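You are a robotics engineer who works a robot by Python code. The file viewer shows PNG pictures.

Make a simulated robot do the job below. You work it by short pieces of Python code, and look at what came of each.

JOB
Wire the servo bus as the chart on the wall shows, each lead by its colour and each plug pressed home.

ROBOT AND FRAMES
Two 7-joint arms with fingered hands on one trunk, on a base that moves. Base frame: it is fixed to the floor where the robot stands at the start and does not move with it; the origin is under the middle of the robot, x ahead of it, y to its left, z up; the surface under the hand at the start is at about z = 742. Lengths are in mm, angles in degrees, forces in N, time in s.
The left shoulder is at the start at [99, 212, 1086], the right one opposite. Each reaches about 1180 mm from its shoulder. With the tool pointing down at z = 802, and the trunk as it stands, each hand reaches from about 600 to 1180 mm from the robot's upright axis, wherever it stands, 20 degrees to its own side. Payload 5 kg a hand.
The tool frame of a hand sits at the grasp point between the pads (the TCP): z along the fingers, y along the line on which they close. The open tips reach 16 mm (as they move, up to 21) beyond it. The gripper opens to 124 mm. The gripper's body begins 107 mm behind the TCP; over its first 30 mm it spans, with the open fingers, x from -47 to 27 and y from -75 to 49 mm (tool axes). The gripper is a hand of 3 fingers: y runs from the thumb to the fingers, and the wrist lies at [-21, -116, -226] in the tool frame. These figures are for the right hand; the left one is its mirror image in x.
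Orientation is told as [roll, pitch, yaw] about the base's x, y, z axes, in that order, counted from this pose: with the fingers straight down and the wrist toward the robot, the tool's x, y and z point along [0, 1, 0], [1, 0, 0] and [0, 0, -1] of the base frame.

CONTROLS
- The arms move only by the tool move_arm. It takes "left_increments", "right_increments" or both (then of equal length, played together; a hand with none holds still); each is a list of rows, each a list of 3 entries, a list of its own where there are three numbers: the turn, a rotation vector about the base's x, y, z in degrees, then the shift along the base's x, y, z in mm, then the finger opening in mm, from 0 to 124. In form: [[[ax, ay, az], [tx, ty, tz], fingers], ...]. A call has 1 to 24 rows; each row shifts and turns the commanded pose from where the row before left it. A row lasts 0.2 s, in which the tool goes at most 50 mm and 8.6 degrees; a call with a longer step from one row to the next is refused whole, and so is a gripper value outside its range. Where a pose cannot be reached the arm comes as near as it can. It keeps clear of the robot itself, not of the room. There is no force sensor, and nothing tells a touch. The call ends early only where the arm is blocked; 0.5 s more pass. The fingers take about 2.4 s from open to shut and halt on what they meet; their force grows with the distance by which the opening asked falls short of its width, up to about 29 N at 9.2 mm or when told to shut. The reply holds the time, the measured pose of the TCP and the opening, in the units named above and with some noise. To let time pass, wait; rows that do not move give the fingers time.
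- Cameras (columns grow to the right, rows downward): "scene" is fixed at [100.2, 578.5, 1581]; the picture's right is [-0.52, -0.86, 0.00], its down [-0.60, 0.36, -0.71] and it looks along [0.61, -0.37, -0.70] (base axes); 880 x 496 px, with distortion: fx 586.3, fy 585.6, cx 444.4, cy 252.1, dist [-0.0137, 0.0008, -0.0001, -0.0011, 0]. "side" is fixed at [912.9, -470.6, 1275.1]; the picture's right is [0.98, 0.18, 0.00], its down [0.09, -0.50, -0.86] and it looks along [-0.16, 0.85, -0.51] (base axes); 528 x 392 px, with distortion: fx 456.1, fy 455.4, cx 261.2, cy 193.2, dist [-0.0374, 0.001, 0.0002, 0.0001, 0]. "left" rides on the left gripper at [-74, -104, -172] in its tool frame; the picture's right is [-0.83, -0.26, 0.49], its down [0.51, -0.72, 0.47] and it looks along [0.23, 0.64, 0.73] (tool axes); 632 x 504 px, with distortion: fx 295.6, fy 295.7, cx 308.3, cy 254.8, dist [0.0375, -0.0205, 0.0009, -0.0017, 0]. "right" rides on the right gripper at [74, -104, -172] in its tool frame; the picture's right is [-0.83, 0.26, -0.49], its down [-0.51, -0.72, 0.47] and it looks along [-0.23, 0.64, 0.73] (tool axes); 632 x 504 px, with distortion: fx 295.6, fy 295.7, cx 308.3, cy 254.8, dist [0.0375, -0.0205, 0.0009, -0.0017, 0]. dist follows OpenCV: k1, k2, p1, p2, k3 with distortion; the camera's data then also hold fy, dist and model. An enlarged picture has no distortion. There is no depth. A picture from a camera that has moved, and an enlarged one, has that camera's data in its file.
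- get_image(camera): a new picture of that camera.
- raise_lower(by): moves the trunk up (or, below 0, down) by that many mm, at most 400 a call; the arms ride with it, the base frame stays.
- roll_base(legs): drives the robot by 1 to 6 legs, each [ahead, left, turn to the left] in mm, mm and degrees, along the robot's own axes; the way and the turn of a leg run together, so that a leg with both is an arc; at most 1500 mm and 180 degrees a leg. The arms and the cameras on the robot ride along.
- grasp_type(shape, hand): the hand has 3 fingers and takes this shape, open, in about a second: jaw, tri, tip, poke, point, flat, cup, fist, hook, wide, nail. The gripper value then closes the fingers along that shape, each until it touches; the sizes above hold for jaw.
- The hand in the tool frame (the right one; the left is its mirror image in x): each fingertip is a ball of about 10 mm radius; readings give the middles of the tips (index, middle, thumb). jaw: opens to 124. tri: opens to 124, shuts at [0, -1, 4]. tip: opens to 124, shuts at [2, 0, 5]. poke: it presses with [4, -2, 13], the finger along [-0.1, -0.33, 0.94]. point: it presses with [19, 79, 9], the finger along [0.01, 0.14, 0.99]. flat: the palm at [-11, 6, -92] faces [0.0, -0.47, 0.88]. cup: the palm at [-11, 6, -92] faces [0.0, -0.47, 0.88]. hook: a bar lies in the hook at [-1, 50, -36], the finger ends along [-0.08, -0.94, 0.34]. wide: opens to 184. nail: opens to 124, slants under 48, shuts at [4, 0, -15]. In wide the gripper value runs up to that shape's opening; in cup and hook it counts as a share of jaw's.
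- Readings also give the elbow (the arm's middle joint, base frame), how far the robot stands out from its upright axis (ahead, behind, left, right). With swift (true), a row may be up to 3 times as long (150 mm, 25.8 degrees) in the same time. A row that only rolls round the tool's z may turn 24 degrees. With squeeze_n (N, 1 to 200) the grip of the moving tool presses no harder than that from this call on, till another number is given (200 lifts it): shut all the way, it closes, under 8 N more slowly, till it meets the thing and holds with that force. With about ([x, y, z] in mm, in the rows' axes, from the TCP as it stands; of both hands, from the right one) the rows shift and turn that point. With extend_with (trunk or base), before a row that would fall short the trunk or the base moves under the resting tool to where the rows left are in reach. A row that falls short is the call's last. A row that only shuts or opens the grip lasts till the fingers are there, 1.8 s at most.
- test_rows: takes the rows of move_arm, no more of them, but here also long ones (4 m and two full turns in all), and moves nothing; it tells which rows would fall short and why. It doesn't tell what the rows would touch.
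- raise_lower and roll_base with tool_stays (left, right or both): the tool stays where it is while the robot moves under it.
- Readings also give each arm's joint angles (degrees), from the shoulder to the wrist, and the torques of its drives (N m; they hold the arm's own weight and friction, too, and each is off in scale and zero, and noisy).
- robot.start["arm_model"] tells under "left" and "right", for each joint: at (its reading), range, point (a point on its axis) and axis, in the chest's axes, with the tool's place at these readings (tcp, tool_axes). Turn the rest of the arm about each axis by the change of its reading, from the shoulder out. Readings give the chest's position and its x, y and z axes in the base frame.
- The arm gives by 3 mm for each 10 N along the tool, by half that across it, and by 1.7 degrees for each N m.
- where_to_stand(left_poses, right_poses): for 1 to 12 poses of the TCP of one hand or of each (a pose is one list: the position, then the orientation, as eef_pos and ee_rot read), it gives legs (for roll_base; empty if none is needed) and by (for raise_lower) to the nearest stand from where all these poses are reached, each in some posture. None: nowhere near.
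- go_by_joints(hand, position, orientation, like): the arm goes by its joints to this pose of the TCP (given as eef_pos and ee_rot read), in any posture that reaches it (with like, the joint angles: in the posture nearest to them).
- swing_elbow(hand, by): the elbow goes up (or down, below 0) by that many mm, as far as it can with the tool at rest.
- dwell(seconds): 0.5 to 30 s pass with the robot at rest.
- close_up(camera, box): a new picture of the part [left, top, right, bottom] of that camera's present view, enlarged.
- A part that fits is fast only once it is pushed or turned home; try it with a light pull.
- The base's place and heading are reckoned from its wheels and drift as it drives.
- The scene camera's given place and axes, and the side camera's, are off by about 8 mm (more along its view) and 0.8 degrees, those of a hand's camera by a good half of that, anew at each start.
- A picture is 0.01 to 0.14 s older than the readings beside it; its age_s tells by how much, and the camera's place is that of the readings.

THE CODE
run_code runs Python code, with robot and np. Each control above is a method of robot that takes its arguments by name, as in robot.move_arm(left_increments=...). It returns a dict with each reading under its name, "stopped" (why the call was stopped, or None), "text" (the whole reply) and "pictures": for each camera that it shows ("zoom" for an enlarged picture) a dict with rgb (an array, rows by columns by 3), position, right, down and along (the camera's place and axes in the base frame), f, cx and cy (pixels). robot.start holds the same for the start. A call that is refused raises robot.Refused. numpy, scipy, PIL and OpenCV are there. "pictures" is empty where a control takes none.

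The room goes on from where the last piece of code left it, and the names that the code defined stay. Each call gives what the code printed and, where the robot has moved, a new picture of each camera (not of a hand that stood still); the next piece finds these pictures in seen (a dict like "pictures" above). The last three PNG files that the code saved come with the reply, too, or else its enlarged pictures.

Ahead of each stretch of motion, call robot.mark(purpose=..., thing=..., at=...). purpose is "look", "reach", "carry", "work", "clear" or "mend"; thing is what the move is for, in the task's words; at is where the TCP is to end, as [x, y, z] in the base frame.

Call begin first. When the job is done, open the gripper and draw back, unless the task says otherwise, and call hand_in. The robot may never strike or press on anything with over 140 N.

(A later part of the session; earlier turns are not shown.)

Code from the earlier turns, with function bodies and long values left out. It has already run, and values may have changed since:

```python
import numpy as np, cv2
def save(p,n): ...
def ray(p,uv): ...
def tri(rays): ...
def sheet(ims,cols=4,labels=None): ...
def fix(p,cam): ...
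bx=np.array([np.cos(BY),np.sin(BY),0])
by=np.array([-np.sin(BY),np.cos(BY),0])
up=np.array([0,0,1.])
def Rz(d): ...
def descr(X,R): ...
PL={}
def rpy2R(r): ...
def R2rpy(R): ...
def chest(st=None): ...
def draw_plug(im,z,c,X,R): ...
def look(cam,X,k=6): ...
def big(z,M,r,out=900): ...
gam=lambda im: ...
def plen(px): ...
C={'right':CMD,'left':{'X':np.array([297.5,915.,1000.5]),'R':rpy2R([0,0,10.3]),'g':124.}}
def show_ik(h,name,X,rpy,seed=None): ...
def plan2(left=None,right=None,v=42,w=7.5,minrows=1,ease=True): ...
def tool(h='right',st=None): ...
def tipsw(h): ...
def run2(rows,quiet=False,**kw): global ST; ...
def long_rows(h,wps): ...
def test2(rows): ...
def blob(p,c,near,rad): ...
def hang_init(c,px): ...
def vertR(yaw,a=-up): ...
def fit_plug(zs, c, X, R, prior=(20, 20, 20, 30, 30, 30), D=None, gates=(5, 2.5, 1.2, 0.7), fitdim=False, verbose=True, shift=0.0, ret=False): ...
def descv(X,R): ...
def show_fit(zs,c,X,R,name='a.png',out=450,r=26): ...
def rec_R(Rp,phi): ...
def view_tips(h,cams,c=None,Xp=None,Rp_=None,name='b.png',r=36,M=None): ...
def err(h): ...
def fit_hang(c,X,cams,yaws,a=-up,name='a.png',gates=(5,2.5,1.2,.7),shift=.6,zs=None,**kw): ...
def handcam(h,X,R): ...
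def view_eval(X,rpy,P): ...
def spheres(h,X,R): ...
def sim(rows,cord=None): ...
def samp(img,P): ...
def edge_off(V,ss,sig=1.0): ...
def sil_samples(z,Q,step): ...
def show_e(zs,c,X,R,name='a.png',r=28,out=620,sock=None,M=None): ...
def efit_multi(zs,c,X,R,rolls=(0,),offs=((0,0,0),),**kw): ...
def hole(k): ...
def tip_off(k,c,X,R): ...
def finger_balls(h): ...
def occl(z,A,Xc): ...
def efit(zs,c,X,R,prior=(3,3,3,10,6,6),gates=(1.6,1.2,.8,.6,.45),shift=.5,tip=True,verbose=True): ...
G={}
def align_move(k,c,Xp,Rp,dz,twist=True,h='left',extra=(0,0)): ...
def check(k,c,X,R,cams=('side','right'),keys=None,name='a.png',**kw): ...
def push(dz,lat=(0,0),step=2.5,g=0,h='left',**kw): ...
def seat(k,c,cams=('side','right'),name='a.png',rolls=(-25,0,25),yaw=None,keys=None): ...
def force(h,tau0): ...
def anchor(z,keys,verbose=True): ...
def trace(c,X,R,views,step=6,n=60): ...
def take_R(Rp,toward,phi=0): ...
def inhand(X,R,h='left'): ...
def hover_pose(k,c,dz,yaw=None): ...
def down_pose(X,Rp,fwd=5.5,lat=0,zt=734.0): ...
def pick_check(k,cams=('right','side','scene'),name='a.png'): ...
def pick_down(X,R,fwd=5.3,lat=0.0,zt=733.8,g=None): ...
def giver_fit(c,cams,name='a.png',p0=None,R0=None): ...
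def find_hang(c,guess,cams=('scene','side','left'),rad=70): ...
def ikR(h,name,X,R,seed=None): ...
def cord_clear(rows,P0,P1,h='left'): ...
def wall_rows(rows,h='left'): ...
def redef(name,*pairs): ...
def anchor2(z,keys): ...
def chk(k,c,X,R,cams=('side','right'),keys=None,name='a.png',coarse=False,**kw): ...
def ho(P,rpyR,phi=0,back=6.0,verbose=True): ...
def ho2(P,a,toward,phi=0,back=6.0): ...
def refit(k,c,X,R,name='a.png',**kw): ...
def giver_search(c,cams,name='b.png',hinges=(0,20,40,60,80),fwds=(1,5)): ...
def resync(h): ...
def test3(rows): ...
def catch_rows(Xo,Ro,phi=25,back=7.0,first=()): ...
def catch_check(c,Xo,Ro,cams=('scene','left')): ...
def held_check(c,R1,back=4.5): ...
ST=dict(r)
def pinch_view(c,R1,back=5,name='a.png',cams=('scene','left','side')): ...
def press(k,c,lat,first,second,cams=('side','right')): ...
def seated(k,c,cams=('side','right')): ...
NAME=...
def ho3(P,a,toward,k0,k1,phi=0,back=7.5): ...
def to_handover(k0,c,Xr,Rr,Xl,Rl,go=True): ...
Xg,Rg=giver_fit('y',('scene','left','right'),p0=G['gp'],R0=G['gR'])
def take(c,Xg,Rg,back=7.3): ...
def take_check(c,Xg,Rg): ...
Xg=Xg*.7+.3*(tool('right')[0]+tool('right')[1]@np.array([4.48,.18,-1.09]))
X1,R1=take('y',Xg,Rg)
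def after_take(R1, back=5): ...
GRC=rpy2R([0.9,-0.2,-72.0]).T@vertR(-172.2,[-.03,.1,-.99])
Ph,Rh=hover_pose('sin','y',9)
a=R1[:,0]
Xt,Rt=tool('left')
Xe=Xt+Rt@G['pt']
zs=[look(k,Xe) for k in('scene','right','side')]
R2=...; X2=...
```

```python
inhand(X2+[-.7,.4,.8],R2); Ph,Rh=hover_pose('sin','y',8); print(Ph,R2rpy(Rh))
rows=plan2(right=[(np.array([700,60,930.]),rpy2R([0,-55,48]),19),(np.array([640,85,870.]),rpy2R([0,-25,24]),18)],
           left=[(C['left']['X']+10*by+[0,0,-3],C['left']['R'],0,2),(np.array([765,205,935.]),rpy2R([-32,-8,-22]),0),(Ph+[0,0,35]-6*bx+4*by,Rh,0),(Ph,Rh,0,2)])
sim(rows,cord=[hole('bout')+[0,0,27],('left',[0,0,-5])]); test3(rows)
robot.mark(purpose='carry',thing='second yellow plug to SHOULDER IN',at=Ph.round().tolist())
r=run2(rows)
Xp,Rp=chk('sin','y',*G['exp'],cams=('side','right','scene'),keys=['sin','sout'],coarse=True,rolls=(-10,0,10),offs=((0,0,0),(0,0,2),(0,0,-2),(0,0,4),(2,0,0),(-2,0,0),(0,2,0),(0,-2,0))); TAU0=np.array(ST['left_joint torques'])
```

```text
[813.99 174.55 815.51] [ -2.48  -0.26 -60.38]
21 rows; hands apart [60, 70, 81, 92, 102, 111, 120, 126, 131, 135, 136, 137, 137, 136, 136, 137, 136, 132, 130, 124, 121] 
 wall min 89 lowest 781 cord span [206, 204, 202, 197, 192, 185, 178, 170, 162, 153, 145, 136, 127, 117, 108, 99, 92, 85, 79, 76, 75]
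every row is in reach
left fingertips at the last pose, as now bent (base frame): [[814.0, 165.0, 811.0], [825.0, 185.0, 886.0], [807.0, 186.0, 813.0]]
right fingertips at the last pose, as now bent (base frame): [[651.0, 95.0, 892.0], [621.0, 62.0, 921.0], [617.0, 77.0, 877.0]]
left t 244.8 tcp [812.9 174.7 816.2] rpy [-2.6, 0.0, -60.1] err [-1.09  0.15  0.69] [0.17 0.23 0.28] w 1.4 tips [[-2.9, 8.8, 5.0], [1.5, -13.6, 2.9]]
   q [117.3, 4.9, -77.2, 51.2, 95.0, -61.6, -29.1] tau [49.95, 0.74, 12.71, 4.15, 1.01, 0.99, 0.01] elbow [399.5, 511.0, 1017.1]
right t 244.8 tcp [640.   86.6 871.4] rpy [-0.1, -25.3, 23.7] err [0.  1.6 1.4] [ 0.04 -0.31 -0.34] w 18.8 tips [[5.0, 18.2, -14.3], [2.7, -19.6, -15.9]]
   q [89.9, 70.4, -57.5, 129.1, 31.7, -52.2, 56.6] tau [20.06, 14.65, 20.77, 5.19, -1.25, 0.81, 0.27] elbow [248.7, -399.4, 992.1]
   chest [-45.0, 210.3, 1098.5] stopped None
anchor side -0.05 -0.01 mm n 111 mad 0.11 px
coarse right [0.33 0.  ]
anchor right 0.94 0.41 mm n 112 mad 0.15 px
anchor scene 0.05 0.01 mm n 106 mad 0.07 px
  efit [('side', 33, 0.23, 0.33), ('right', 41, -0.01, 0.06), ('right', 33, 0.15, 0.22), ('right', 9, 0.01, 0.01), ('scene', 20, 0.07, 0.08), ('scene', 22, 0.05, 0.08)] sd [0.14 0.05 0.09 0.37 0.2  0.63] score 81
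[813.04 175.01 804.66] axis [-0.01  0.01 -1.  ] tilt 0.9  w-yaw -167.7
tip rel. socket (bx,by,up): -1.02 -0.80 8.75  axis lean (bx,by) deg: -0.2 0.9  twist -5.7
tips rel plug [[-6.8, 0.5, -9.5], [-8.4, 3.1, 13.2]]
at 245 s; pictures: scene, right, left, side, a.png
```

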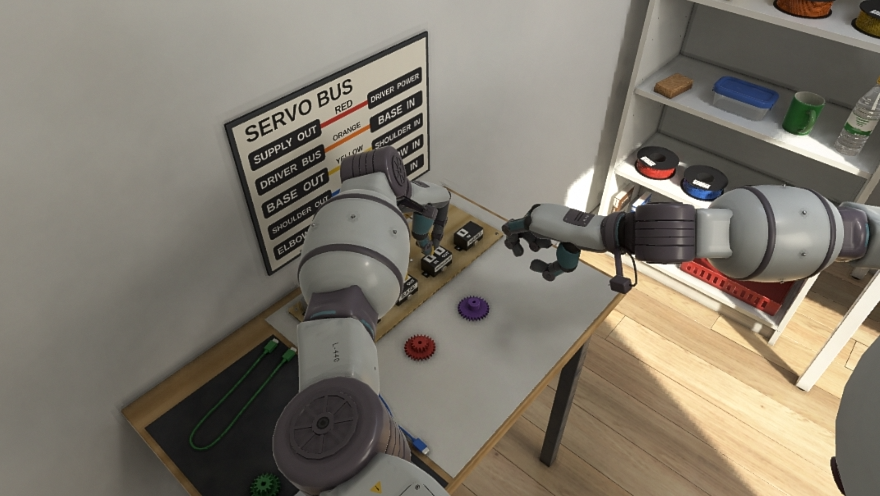

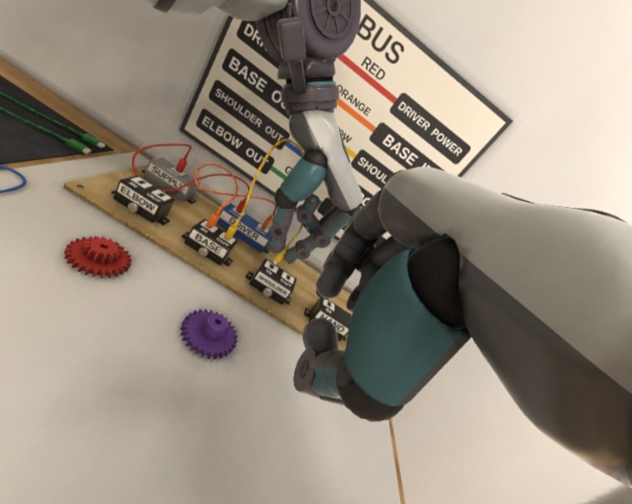

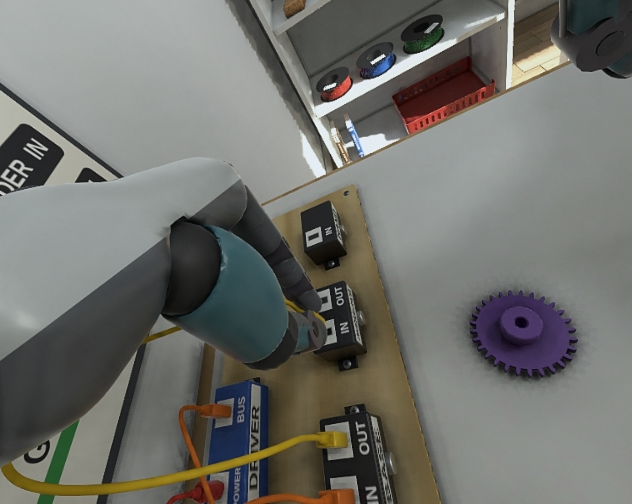

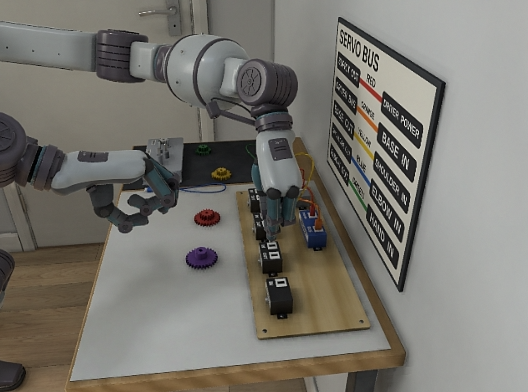

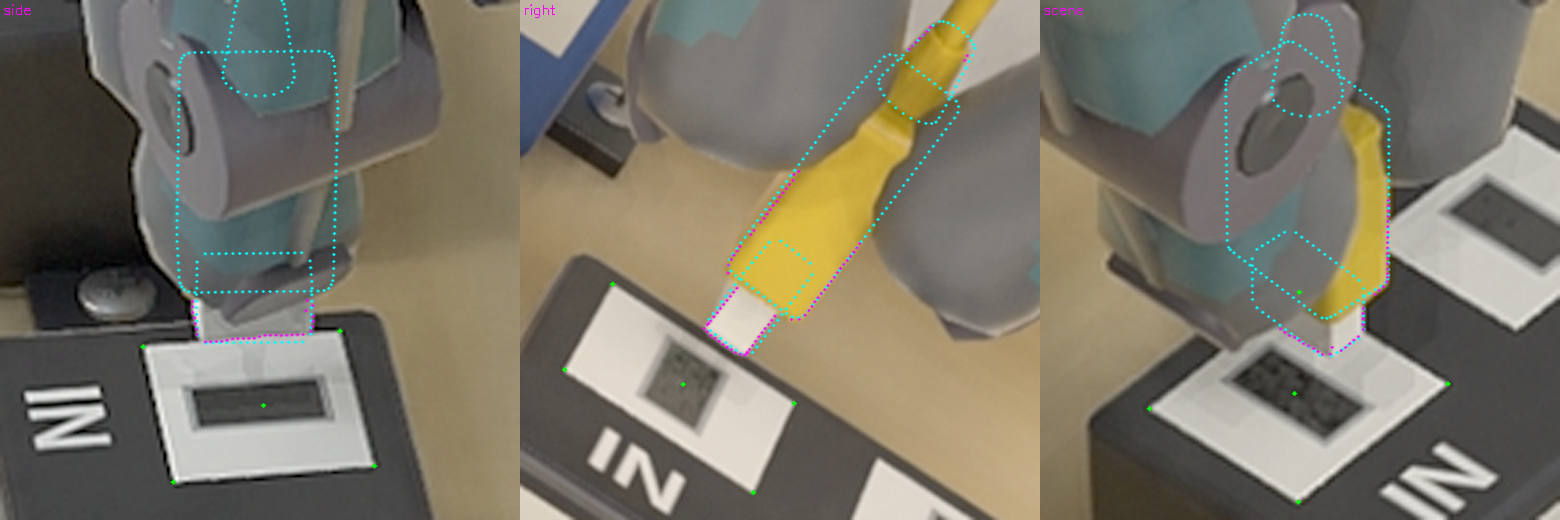

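```python
Pa,Ra=align_move('sin','y',Xp,Rp,1.8,extra=(-.3,0))
r=run2(plan2(left=[(Pa,Ra,0,2)]))
Xp,Rp=chk('sin','y',*G['exp'],cams=('side','right','scene'),keys=['sin','sout'],coarse=True,rolls=(-4,0,4)); TAU0=np.array(ST['left_joint torques'])
```

```text
left t 246.1 tcp [811.7 175.3 808.3] rpy [-2.6, -1.1, -54.3] err [-2.54 -0.6  -0.26] [0.   0.13 0.37] w 1.4 tips [[-2.9, 8.8, 5.0], [1.5, -13.6, 2.9]]
   q [116.7, 7.0, -78.4, 55.7, 91.3, -57.7, -20.4] tau [50.0, 0.08, 13.67, 3.27, 0.83, 1.15, -0.09] elbow [396.0, 528.4, 1015.9]
   chest [-44.8, 210.1, 1098.5] stopped None
anchor side -0.04 -0.01 mm n 97 mad 0.11 px
coarse right [1.33 0.33]
anchor right -0.09 0.04 mm n 112 mad 0.16 px
anchor scene 0.04 0.01 mm n 79 mad 0.07 px
  efit [('side', 29, -0.03, 0.07), ('right', 25, -0.05, 0.05), ('right', 31, 0.15, 0.15), ('right', 10, 0.14, 0.14), ('scene', 18, 0.02, 0.07), ('scene', 13, -0.01, 0.05)] sd [0.14 0.06 0.07 0.62 0.26 0.64] score 78
[812.78 176.32 797.91] axis [ 0.02  0.02 -1.  ] tilt 1.6  w-yaw -155.5
tip rel. socket (bx,by,up): -0.45 0.52 2.01  axis lean (bx,by) deg: 1.3 0.9  twist 6.5
tips rel plug [[-5.9, 2.6, -9.7], [-7.1, 2.5, 13.2]]
at 246 s; pictures: scene, left, side, a.png
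```

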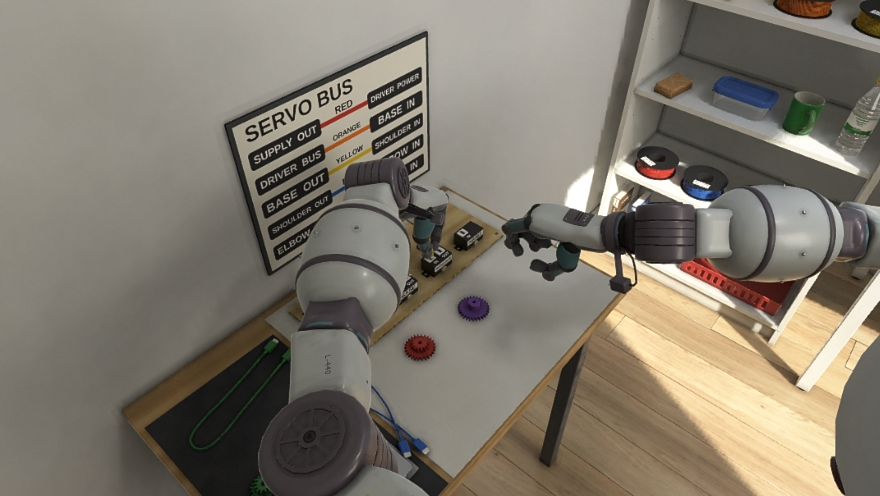

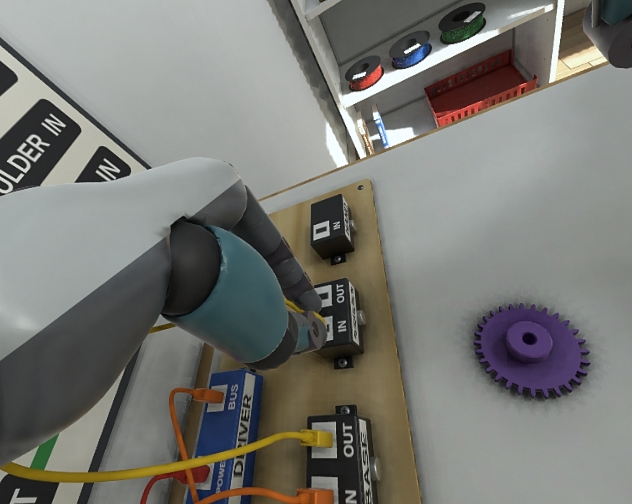

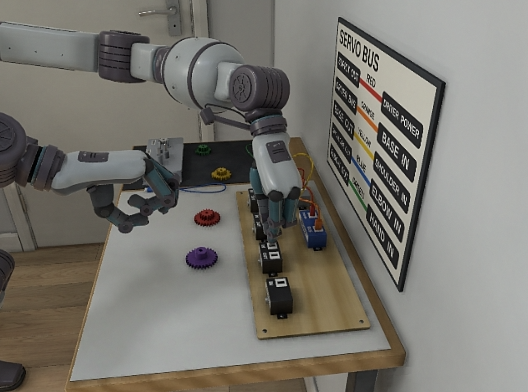

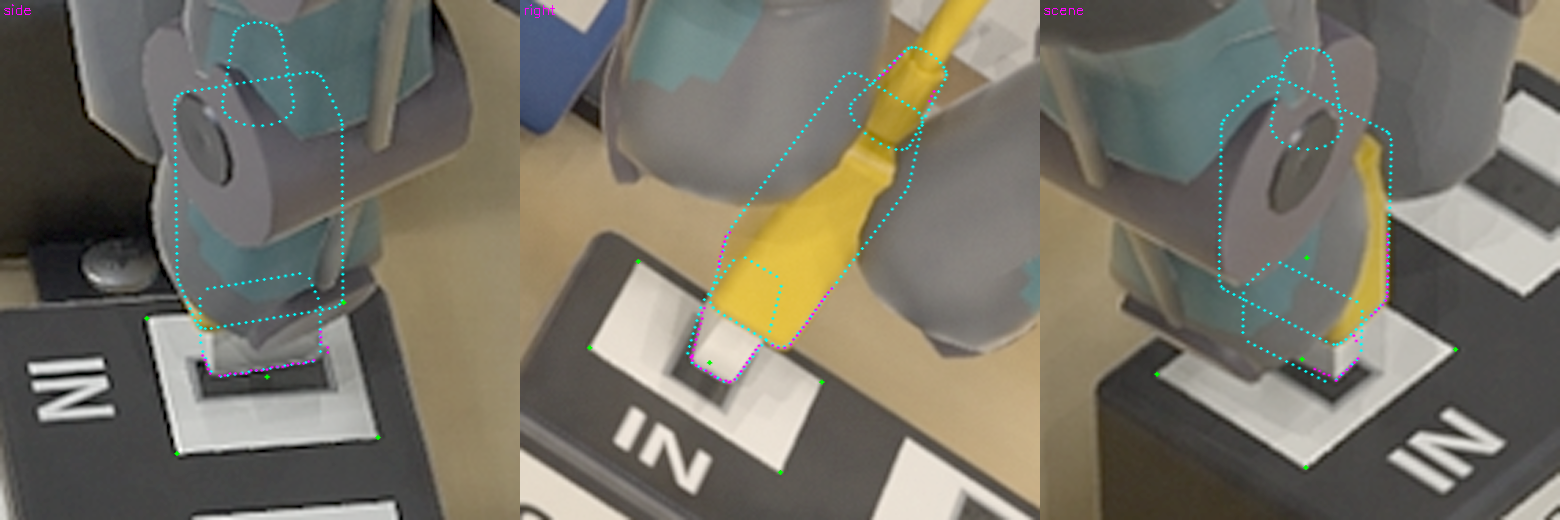

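```python
Pa,Ra=align_move('sin','y',Xp,Rp,1.3,extra=(-.3,0))
r=run2(plan2(left=[(Pa,Ra,0,2)]))
Xp,Rp=chk('sin','y',*G['exp'],cams=('side','right','scene'),keys=['sin','sout'],coarse=True,rolls=(-4,0,4)); TAU0=np.array(ST['left_joint torques'])
```

```text
left t 247.2 tcp [812.4 175.8 808.8] rpy [-4.0, -1.5, -60.9] err [-2.49 -0.33  0.92] [0.12 0.1  0.26] w 1.4 tips [[-2.9, 8.8, 5.0], [1.5, -13.6, 2.9]]
   q [115.9, 4.8, -75.4, 50.1, 96.0, -61.7, -31.4] tau [50.39, -0.25, 11.92, 4.41, 1.05, 0.89, 0.08] elbow [396.4, 509.1, 1010.2]
   chest [-44.7, 210.1, 1098.5] stopped None
anchor side -0.04 -0.01 mm n 95 mad 0.10 px
coarse right [2.   0.67]
anchor right -0.69 -0.27 mm n 110 mad 0.17 px
anchor scene 0.04 0.01 mm n 82 mad 0.07 px
  efit [('side', 34, 0.09, 0.13), ('right', 40, 0.03, 0.11), ('right', 32, 0.09, 0.16), ('right', 10, 0.01, 0.05), ('scene', 18, 0.09, 0.1), ('scene', 18, 0.03, 0.1)] sd [0.14 0.06 0.07 0.58 0.19 0.66] score 79
[814.06 176.1  797.64] axis [-0.01 -0.   -1.  ] tilt 0.6  w-yaw -164.3
tip rel. socket (bx,by,up): 0.17 -0.29 1.74  axis lean (bx,by) deg: -0.6 0.2  twist -2.3
tips rel plug [[-6.6, 2.8, -9.3], [-7.7, 3.6, 13.6]]
at 247 s; pictures: scene, left, side, a.png
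```

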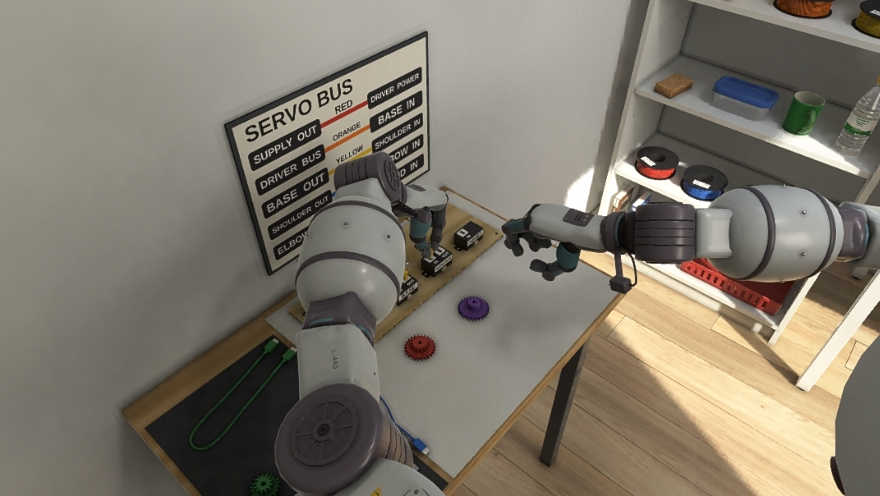

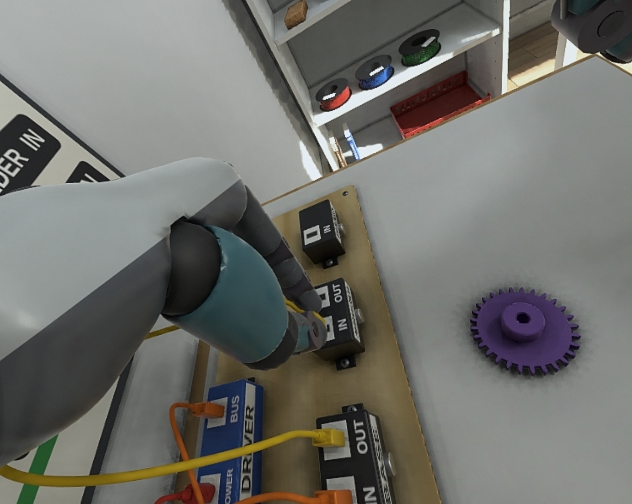

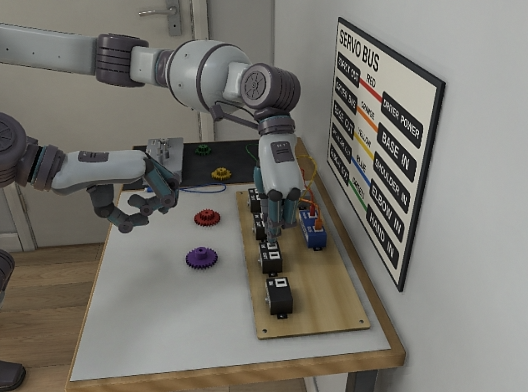

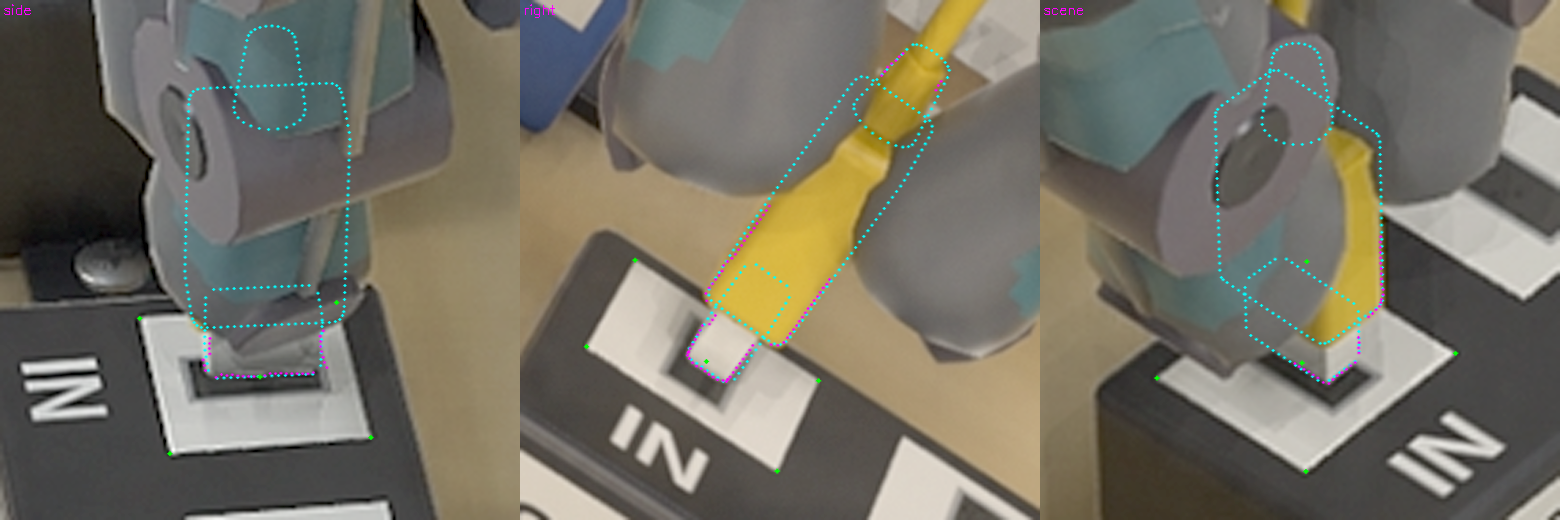

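```python
Xp,Rp=press('sin','y',(-.3,.2),6.5,12,cams=('side','right','scene'))
```

```text
force [ 0.32 -1.18  4.82] [-1.44 -1.73  3.52]
left t 249.6 tcp [812.5 175.2 799.3] rpy [-3.9, -1.8, -60.6] err [-2.04 -1.03  9.92] [-0.09 -0.13  0.56] w 0.2 tips [[-2.9, 8.8, 5.0], [2.6, -12.3, 3.0]]
   q [115.6, 4.9, -76.4, 50.0, 96.7, -60.5, -31.8] tau [39.79, 1.91, 5.87, 1.71, -0.26, 0.01, -0.15] elbow [398.0, 509.8, 1005.7]
   chest [-46.6, 210.7, 1097.7] stopped None
force [-1.33 -0.53 13.13]
anchor side -0.02 -0.01 mm n 10 mad 0.12 px
coarse right [ 0.33 -0.  ]
anchor right 0.16 -0.01 mm n 35 mad 0.05 px
anchor scene 0.03 0.02 mm n 21 mad 0.04 px
  efit [('right', 33, 0.05, 0.05), ('right', 10, 0.17, 0.17), ('scene', 17, -0.0, 0.04)] sd [0.21 0.11 0.17 1.61 0.5  1.55] score 47
[813.33 176.28 789.4 ] axis [ 0.01  0.03 -1.  ] tilt 1.7  w-yaw 17.9
tip rel. socket (bx,by,up): -0.02 0.44 -6.50  axis lean (bx,by) deg: 1.0 1.3  twist -0.1
tips rel plug [[-5.7, -2.4, 10.0], [-6.1, -1.1, -11.8]]
front face -0.19798593790096675
at 250 s; pictures: scene, left, side, a.png
```

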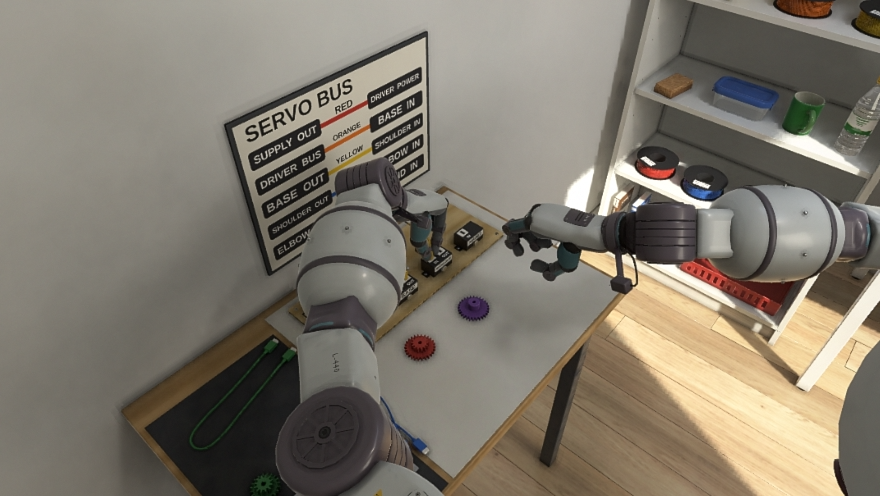

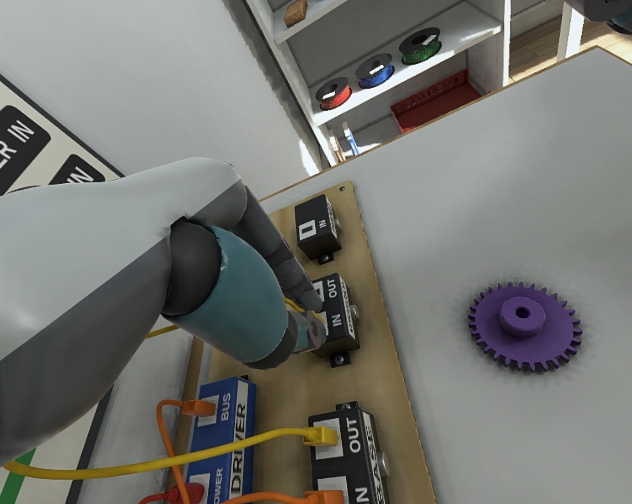

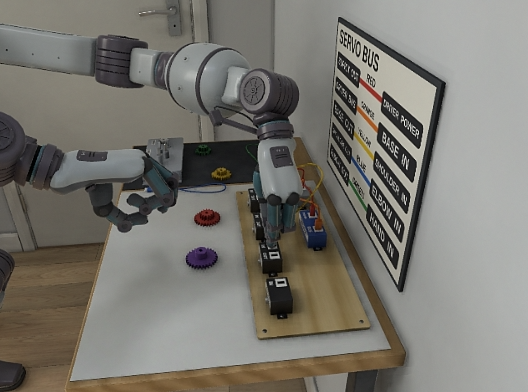

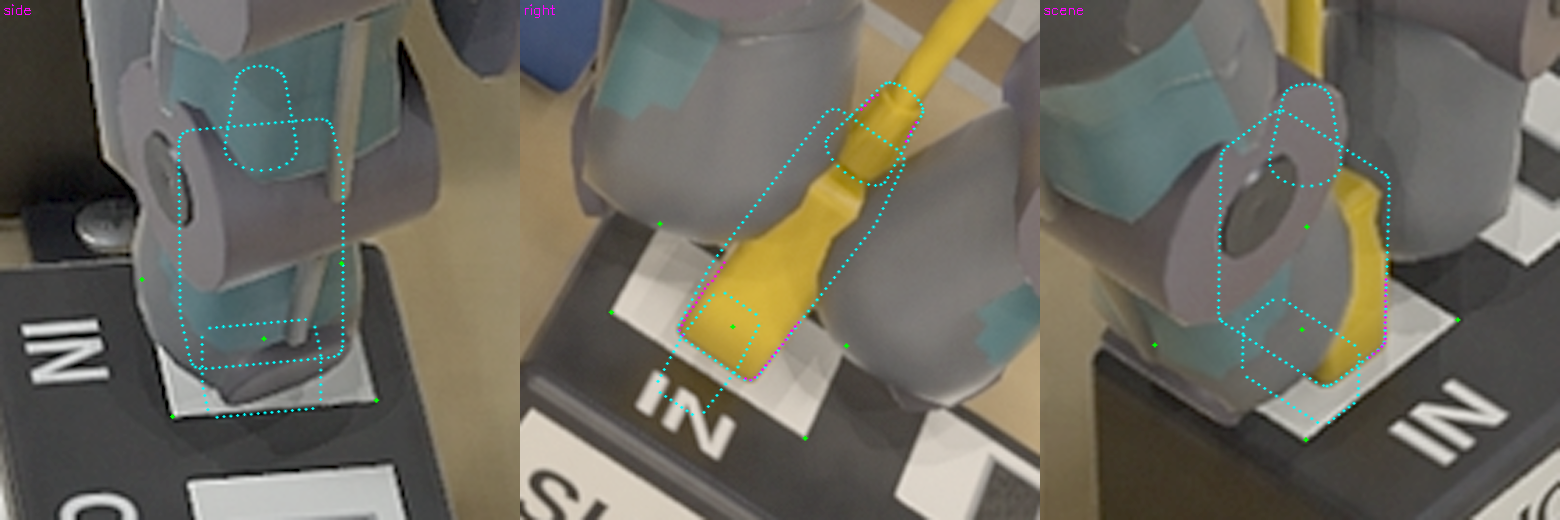

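```python
r=run2({'left':[[[0,0,0],[0,0,4.1],0]]*3}); print('force',force('left',TAU0))
Xp,Rp=seated('sin','y',('right','scene'))
M=np.array([510,388,748.]); ims=[]
for cam in('scene','side'):
    z=look(cam,M,4); s=z['f']/np.linalg.norm(M-z['position']); ims.append(gam(big(z,M,int(85*s),750)['rgb']))
save(sheet(ims,2),'b.png')
import os; print(sorted(os.listdir('.'))[:80])
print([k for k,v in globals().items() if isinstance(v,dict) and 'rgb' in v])
```

```text
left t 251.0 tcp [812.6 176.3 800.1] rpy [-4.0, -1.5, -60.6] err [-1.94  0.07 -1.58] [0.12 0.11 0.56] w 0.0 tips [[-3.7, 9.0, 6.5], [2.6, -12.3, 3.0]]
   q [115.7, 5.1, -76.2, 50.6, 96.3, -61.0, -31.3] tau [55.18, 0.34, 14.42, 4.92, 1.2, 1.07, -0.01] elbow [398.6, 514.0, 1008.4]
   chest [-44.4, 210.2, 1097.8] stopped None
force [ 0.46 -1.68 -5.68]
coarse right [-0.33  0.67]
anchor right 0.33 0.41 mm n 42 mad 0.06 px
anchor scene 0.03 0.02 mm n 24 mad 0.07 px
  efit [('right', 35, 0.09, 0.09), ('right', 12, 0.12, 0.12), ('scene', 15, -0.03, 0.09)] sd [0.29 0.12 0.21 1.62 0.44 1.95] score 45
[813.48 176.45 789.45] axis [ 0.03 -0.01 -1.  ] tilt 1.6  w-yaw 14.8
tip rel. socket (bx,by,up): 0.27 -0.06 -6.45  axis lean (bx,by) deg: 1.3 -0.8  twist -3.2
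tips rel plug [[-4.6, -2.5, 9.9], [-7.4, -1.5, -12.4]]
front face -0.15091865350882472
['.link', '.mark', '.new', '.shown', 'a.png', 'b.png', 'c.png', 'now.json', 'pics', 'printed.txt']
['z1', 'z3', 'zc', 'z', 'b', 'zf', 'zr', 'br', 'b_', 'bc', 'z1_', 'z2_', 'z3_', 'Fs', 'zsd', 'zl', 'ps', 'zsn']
at 251 s; pictures: scene, side, a.png, b.png
```

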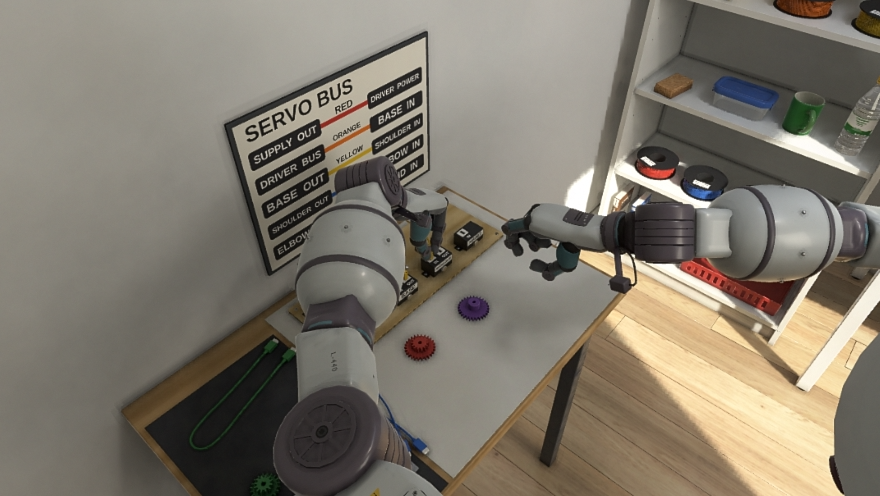

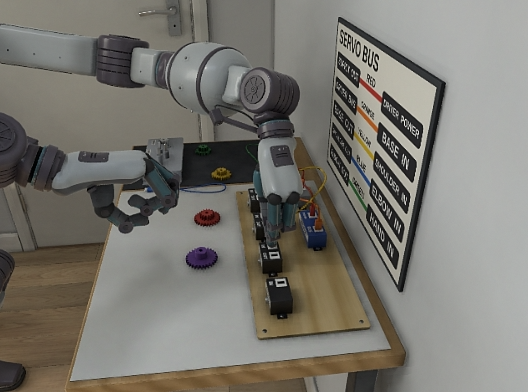

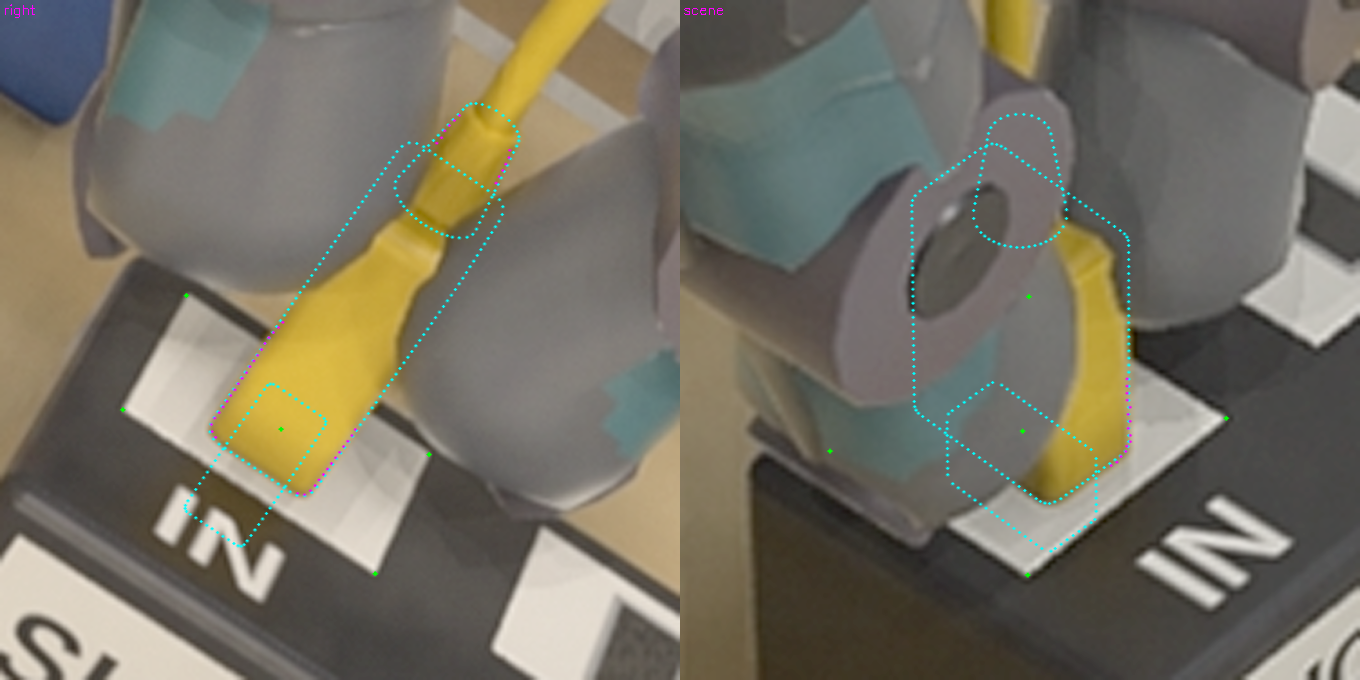

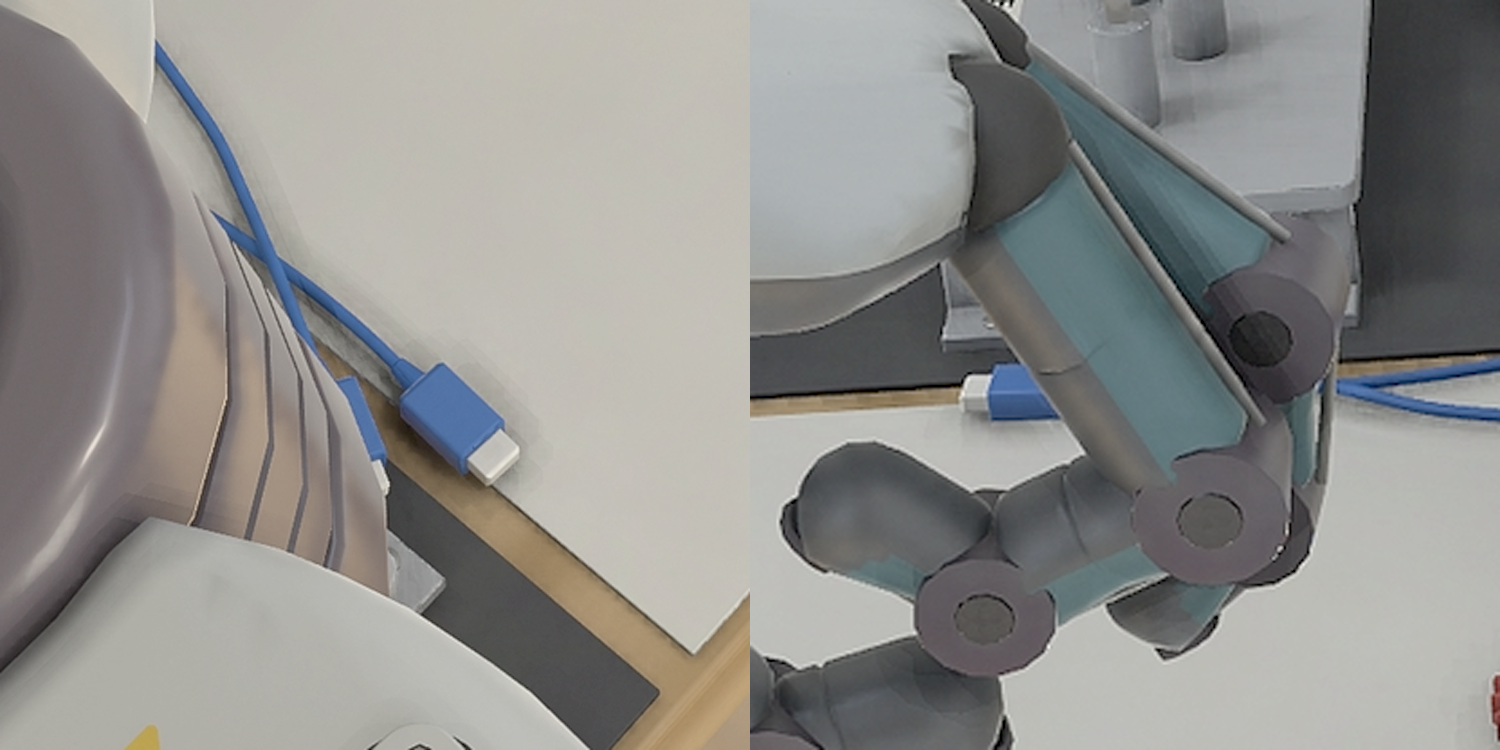

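```python
ch=chest()
for yw in(10,-10,-30): show_ik('left','yaw %d'%yw,(485,388,752),(8,0,yw),[97,48,-48,120,63,-74,66])
for P,yw in(((485,388,745),10),((500,330,736),0),((500,330,736),-25),((500,330,736),-45),((490,335,736),-70)): show_ik('right','yaw %d'%yw,P,(0,0,yw),[100,50,-50,120,50,-80,50])
z=look('scene',np.array([490,380,748.]),6)
X,R=fit_plug([z],'b',np.array([492,376,747.]),Rz(-165),prior=(8,8,.3,8,3,15),gates=(4,2,1.2,.7)); print(descr(X,R)); PL['b1']=(X,R)
s=z['f']/np.linalg.norm(X-z['position']); b=big(z,X,int(50*s),800); im=gam(b['rgb']); draw_plug(im,b,'b',X,R); save(sheet([im],1),'a.png')
print(sorted(os.listdir('pics'))[:10],len(os.listdir('pics')))
```

```text
left yaw 10 err 0.0 margin 14 [112.  43. -90. 130.  38. -94.  83.] elbow [239. 780. 993.] wrist [373. 358. 978.]
left yaw -10 err 0.0 margin 13 [102.  47. -78. 131.  37. -83.  58.] elbow [190. 802. 947.] wrist [369. 398. 978.]
left yaw -30 err 0.0 margin 14 [ 95.  51. -70. 129.  45. -71.  34.] elbow [155. 816. 926.] wrist [380. 437. 978.]
right yaw 10 err 0.0 margin 21 [113.  25. -92. 121.  39. -94.  95.] elbow [468. -86. 980.] wrist [375. 347. 971.]
right yaw 0 err 0.0 margin 17 [113.  30. -93. 124.  39. -97. 102.] elbow [ 459. -127.  983.] wrist [384. 309. 962.]
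right yaw -25 err 0.0 margin 12 [ 125.   22. -106.  119.   55. -102.  133.] elbow [ 485.  -59. 1070.] wrist [386. 360. 962.]
right yaw -45 err 0.1 margin 11 [ 130.   16. -110.  113.   69. -104.  152.] elbow [ 488.  -13. 1108.] wrist [403. 397. 962.]
right yaw -70 err 6.1 margin 1 [ 127.   14. -106.  105.   82. -111.  170.] elbow [ 489.   12. 1083.] wrist [435. 435. 963.]
  n [120] rms [0.37]  shift [ 0.01 -0.01]
[493.69 377.56 746.96] head -164.6 pitch -0.9 roll 19.1
['000_left.json', '000_left.png', '000_right.json', '000_right.png', '000_scene.json', '000_scene.png', '000_side.json', '000_side.png', '001_left.json', '001_left.png'] 2228
at 251 s; pictures: a.png
```

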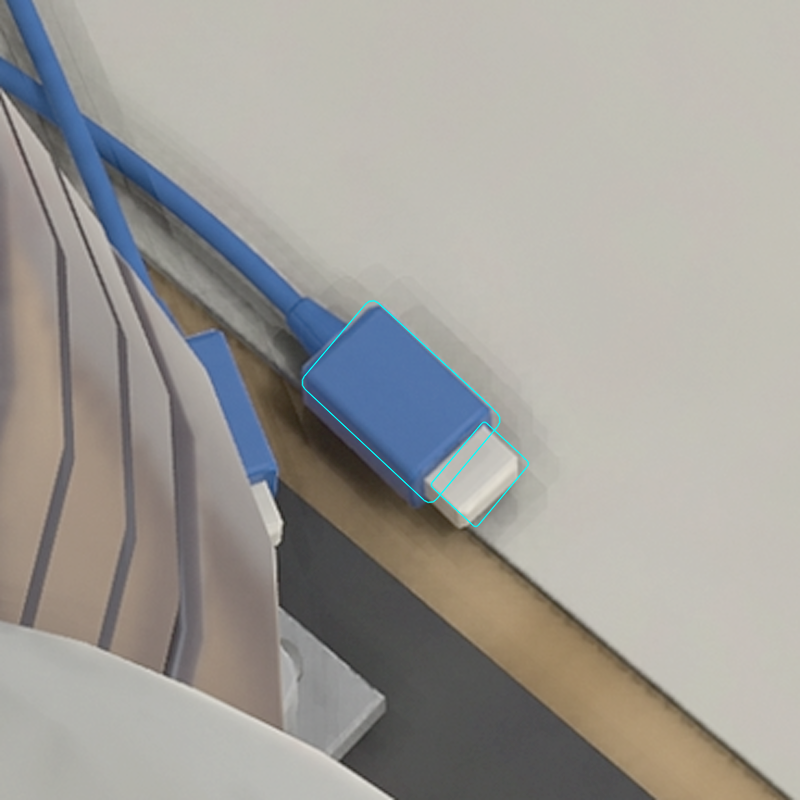

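```python
import json,glob
from PIL import Image
fs=sorted(glob.glob('pics/*.json')); print(fs[-3:], open(fs[-1]).read()[:600])
cand=[]
for f in fs:
    j=json.load(open(f))
    try:
        p={k:np.array(j[k],float) for k in('position','right','down','along')}
    except Exception as e: continue
    d=np.array([500,392,750.])-p['position']; dz=d@p['along']
    if dz<=0: continue
    u=j['f']*(d@p['right'])/dz+j['cx']; v=j['f']*(d@p['down'])/dz+j['cy']; im=Image.open(f[:-4]+'png'); W,H=im.size
    if 30<u<W-30 and 30<v<H-30 and j['f']/dz>1.2: cand.append((f,round(j['f']/dz,1),p['position'].round().tolist(),int(u),int(v)))
for c_ in cand: print(c_)
```

```text
['pics/952_scene.json', 'pics/952_side.json', 'pics/953_zoom.json'] {"position": [100.2, 578.5, 1581.0], "right": [-0.5172, -0.8559, 0.0], "down": [-0.603, 0.3644, -0.7097], "along": [0.6074, -0.367, -0.7045], "f": 3503.3, "cx": 586.3, "cy": -922.1, "age_s": 0.055}
('pics/006_zoom.json', np.float64(2.0), [100.0, 578.0, 1581.0], 714, 387)
('pics/113_zoom.json', np.float64(3.9), [100.0, 578.0, 1581.0], 401, 194)
('pics/114_zoom.json', np.float64(2.6), [913.0, -471.0, 1275.0], 275, 173)
('pics/115_zoom.json', np.float64(3.9), [100.0, 578.0, 1581.0], 500, 182)
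('pics/116_zoom.json', np.float64(2.6), [913.0, -471.0, 1275.0], 228, 199)
('pics/124_zoom.json', np.float64(2.1), [913.0, -471.0, 1275.0], 115, 286)
('pics/125_zoom.json', np.float64(3.4), [100.0, 578.0, 1581.0], 612, 181)
('pics/254_zoom.json', np.float64(1.7), [913.0, -471.0, 1275.0], 220, 39)
('pics/327_zoom.json', np.float64(2.6), [913.0, -471.0, 1275.0], 135, 241)
('pics/330_zoom.json', np.float64(2.6), [913.0, -471.0, 1275.0], 135, 241)
('pics/334_zoom.json', np.float64(2.6), [913.0, -471.0, 1275.0], 110, 269)
('pics/342_zoom.json', np.float64(2.6), [913.0, -471.0, 1275.0], 133, 234)
('pics/348_zoom.json', np.float64(2.6), [913.0, -471.0, 1275.0], 133, 234)
('pics/771_zoom.json', np.float64(2.6), [913.0, -471.0, 1275.0], 109, 79)
('pics/784_zoom.json', np.float64(2.6), [913.0, -471.0, 1275.0], 114, 87)
('pics/791_zoom.json', np.float64(2.6), [913.0, -471.0, 1275.0], 105, 79)
('pics/797_zoom.json', np.float64(2.6), [913.0, -471.0, 1275.0], 104, 68)
('pics/803_zoom.json', np.float64(2.6), [913.0, -471.0, 1275.0], 104, 67)
('pics/808_zoom.json', np.float64(2.6), [913.0, -471.0, 1275.0], 108, 92)
('pics/815_zoom.json', np.float64(2.6), [913.0, -471.0, 1275.0], 112, 84)
('pics/824_zoom.json', np.float64(2.6), [913.0, -471.0, 1275.0], 107, 78)
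('pics/833_zoom.json', np.float64(2.6), [913.0, -471.0, 1275.0], 112, 82)
('pics/949_zoom.json', np.float64(2.6), [100.0, 578.0, 1581.0], 457, 252)
('pics/951_zoom.json', np.float64(1.7), [913.0, -471.0, 1275.0], 241, 190)
('pics/953_zoom.json', np.float64(3.9), [100.0, 578.0, 1581.0], 402, 174)
at 251 s; pictures: none, as the robot has not moved
```

```python
def load(n,cam):
    j=json.load(open('pics/%s.json'%n)); p={k:(np.array(v,float) if isinstance(v,list) else v) for k,v in j.items()}; p['rgb']=np.array(Image.open('pics/%s.png'%n).convert('RGB')); return fix(p,cam)
q1=load('115_zoom','scene'); q2=load('116_zoom','side'); q3=load('125_zoom','scene')
M=np.array([505,398,752.]); bb=[big(z,M,int(62*z['f']/np.linalg.norm(M-z['position'])),800) for z in(q1,q2)]
save(sheet([gam(b['rgb']) for b in bb],2),'a.png'); save(sheet([gam(q3['rgb'])],1),'b.png'); print(q3['rgb'].shape)
```

```text
(497, 880, 3)
at 251 s; pictures: a.png, b.png
```

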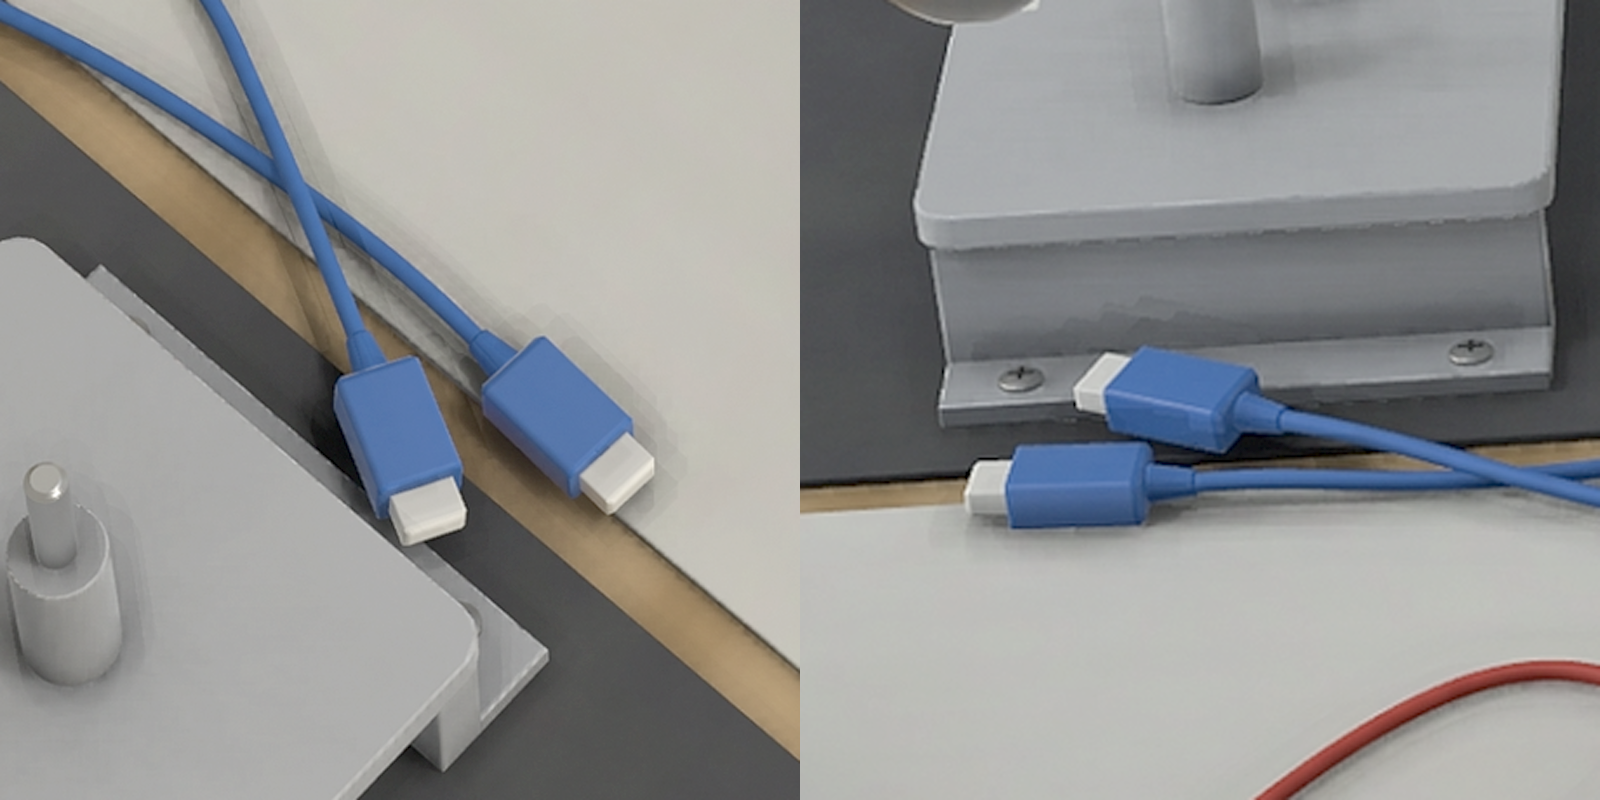

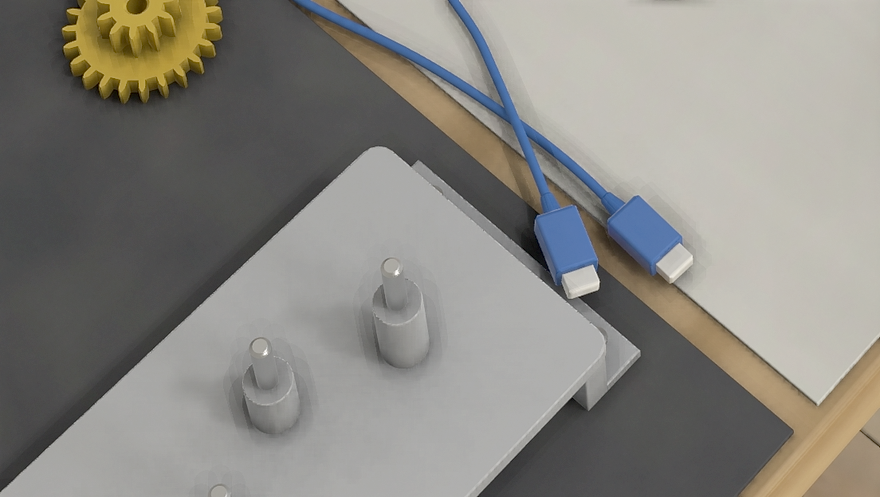

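```python
def T2(a,b): 
    X,e=tri([ray(bb[0],a),ray(bb[1],(b[0]-800,b[1]))]); return X.round(1),np.round(e,1)
print('flange front corner',T2((548,655),(940,408)),'flange rear',T2((100,266),(1550,375)))
print('plate top front-right',T2((472,625),(928,216)),'rear',T2((40,243),(1540,180)))
print('cross',T2((290,180),(1500,478)),'relief b2',T2((356,333),(1283,420)),'relief b1',T2((477,340),(1193,480)),'tip b2',T2((437,535),(1082,392)),'tip b1',T2((633,487),(968,490)))
for k,r_,t_ in(('b1',T2((477,340),(1193,480))[0],T2((633,487),(968,490))[0]),('b2',T2((356,333),(1283,420))[0],T2((437,535),(1082,392))[0])):
    a_=(t_-r_)/np.linalg.norm(t_-r_); w_=np.cross(up,a_); w_/=np.linalg.norm(w_); R0=np.array([a_,w_,np.cross(a_,w_)]).T
    X,R=efit_multi([q1,q2],'b',(r_+t_)/2,R0,rolls=(-20,0,20),prior=(2,2,2,15,6,6)); PL[k]=(X,R); print(k,descr(X,R)); show_e([q1,q2],'b',X,R,name=k+'.png',out=450)
```

```text
flange front corner (array([462.5, 397.4, 746.5]), array([0.3, 0.3])) flange rear (array([550. , 425.3, 746.3]), array([0., 0.]))
plate top front-right (array([459.5, 409.7, 773. ]), array([0.3, 0.3])) rear (array([545.2, 436.8, 772.7]), array([1.7, 1.7]))
cross (array([551. , 394.7, 744.5]), array([1.9, 1.9])) relief b2 (array([518.3, 398.1, 750.3]), array([0.4, 0.4])) relief b1 (array([509.6, 382.7, 747.6]), array([0.2, 0.2])) tip b2 (array([484.5, 402.5, 749.3]), array([0.6, 0.6])) tip b1 (array([477.7, 374.1, 747.3]), array([0.2, 0.2]))
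  efit [('scene', 72, 0.01, 0.01), ('scene', 51, 0.22, 0.22), ('scene', 21, 0.01, 0.01), ('side', 91, -0.01, 0.05), ('side', 44, 0.28, 0.28), ('side', 13, 0.03, 0.06)] sd [0.05 0.05 0.06 0.35 0.16 0.12] score 196
[493.37 378.38 747.3 ] axis [-0.97 -0.24  0.  ] tilt 90.2  w-yaw -75.8
b1 [493.37 378.38 747.3 ] head -165.8 pitch 0.2 roll 1.8
  efit [('scene', 82, 0.0, 0.04), ('scene', 47, 0.29, 0.29), ('scene', 17, 0.01, 0.01), ('side', 58, 0.01, 0.06), ('side', 40, 0.19, 0.19), ('side', 7, -0.08, 0.08)] sd [0.06 0.05 0.07 0.67 0.2  0.11] score 159
[501.11 400.73 750.35] axis [-0.99  0.14  0.03] tilt 91.7  w-yaw -98.3
b2 [501.11 400.73 750.35] head 171.9 pitch 1.7 roll -7.5
at 251 s; pictures: b1.png, b2.png
```

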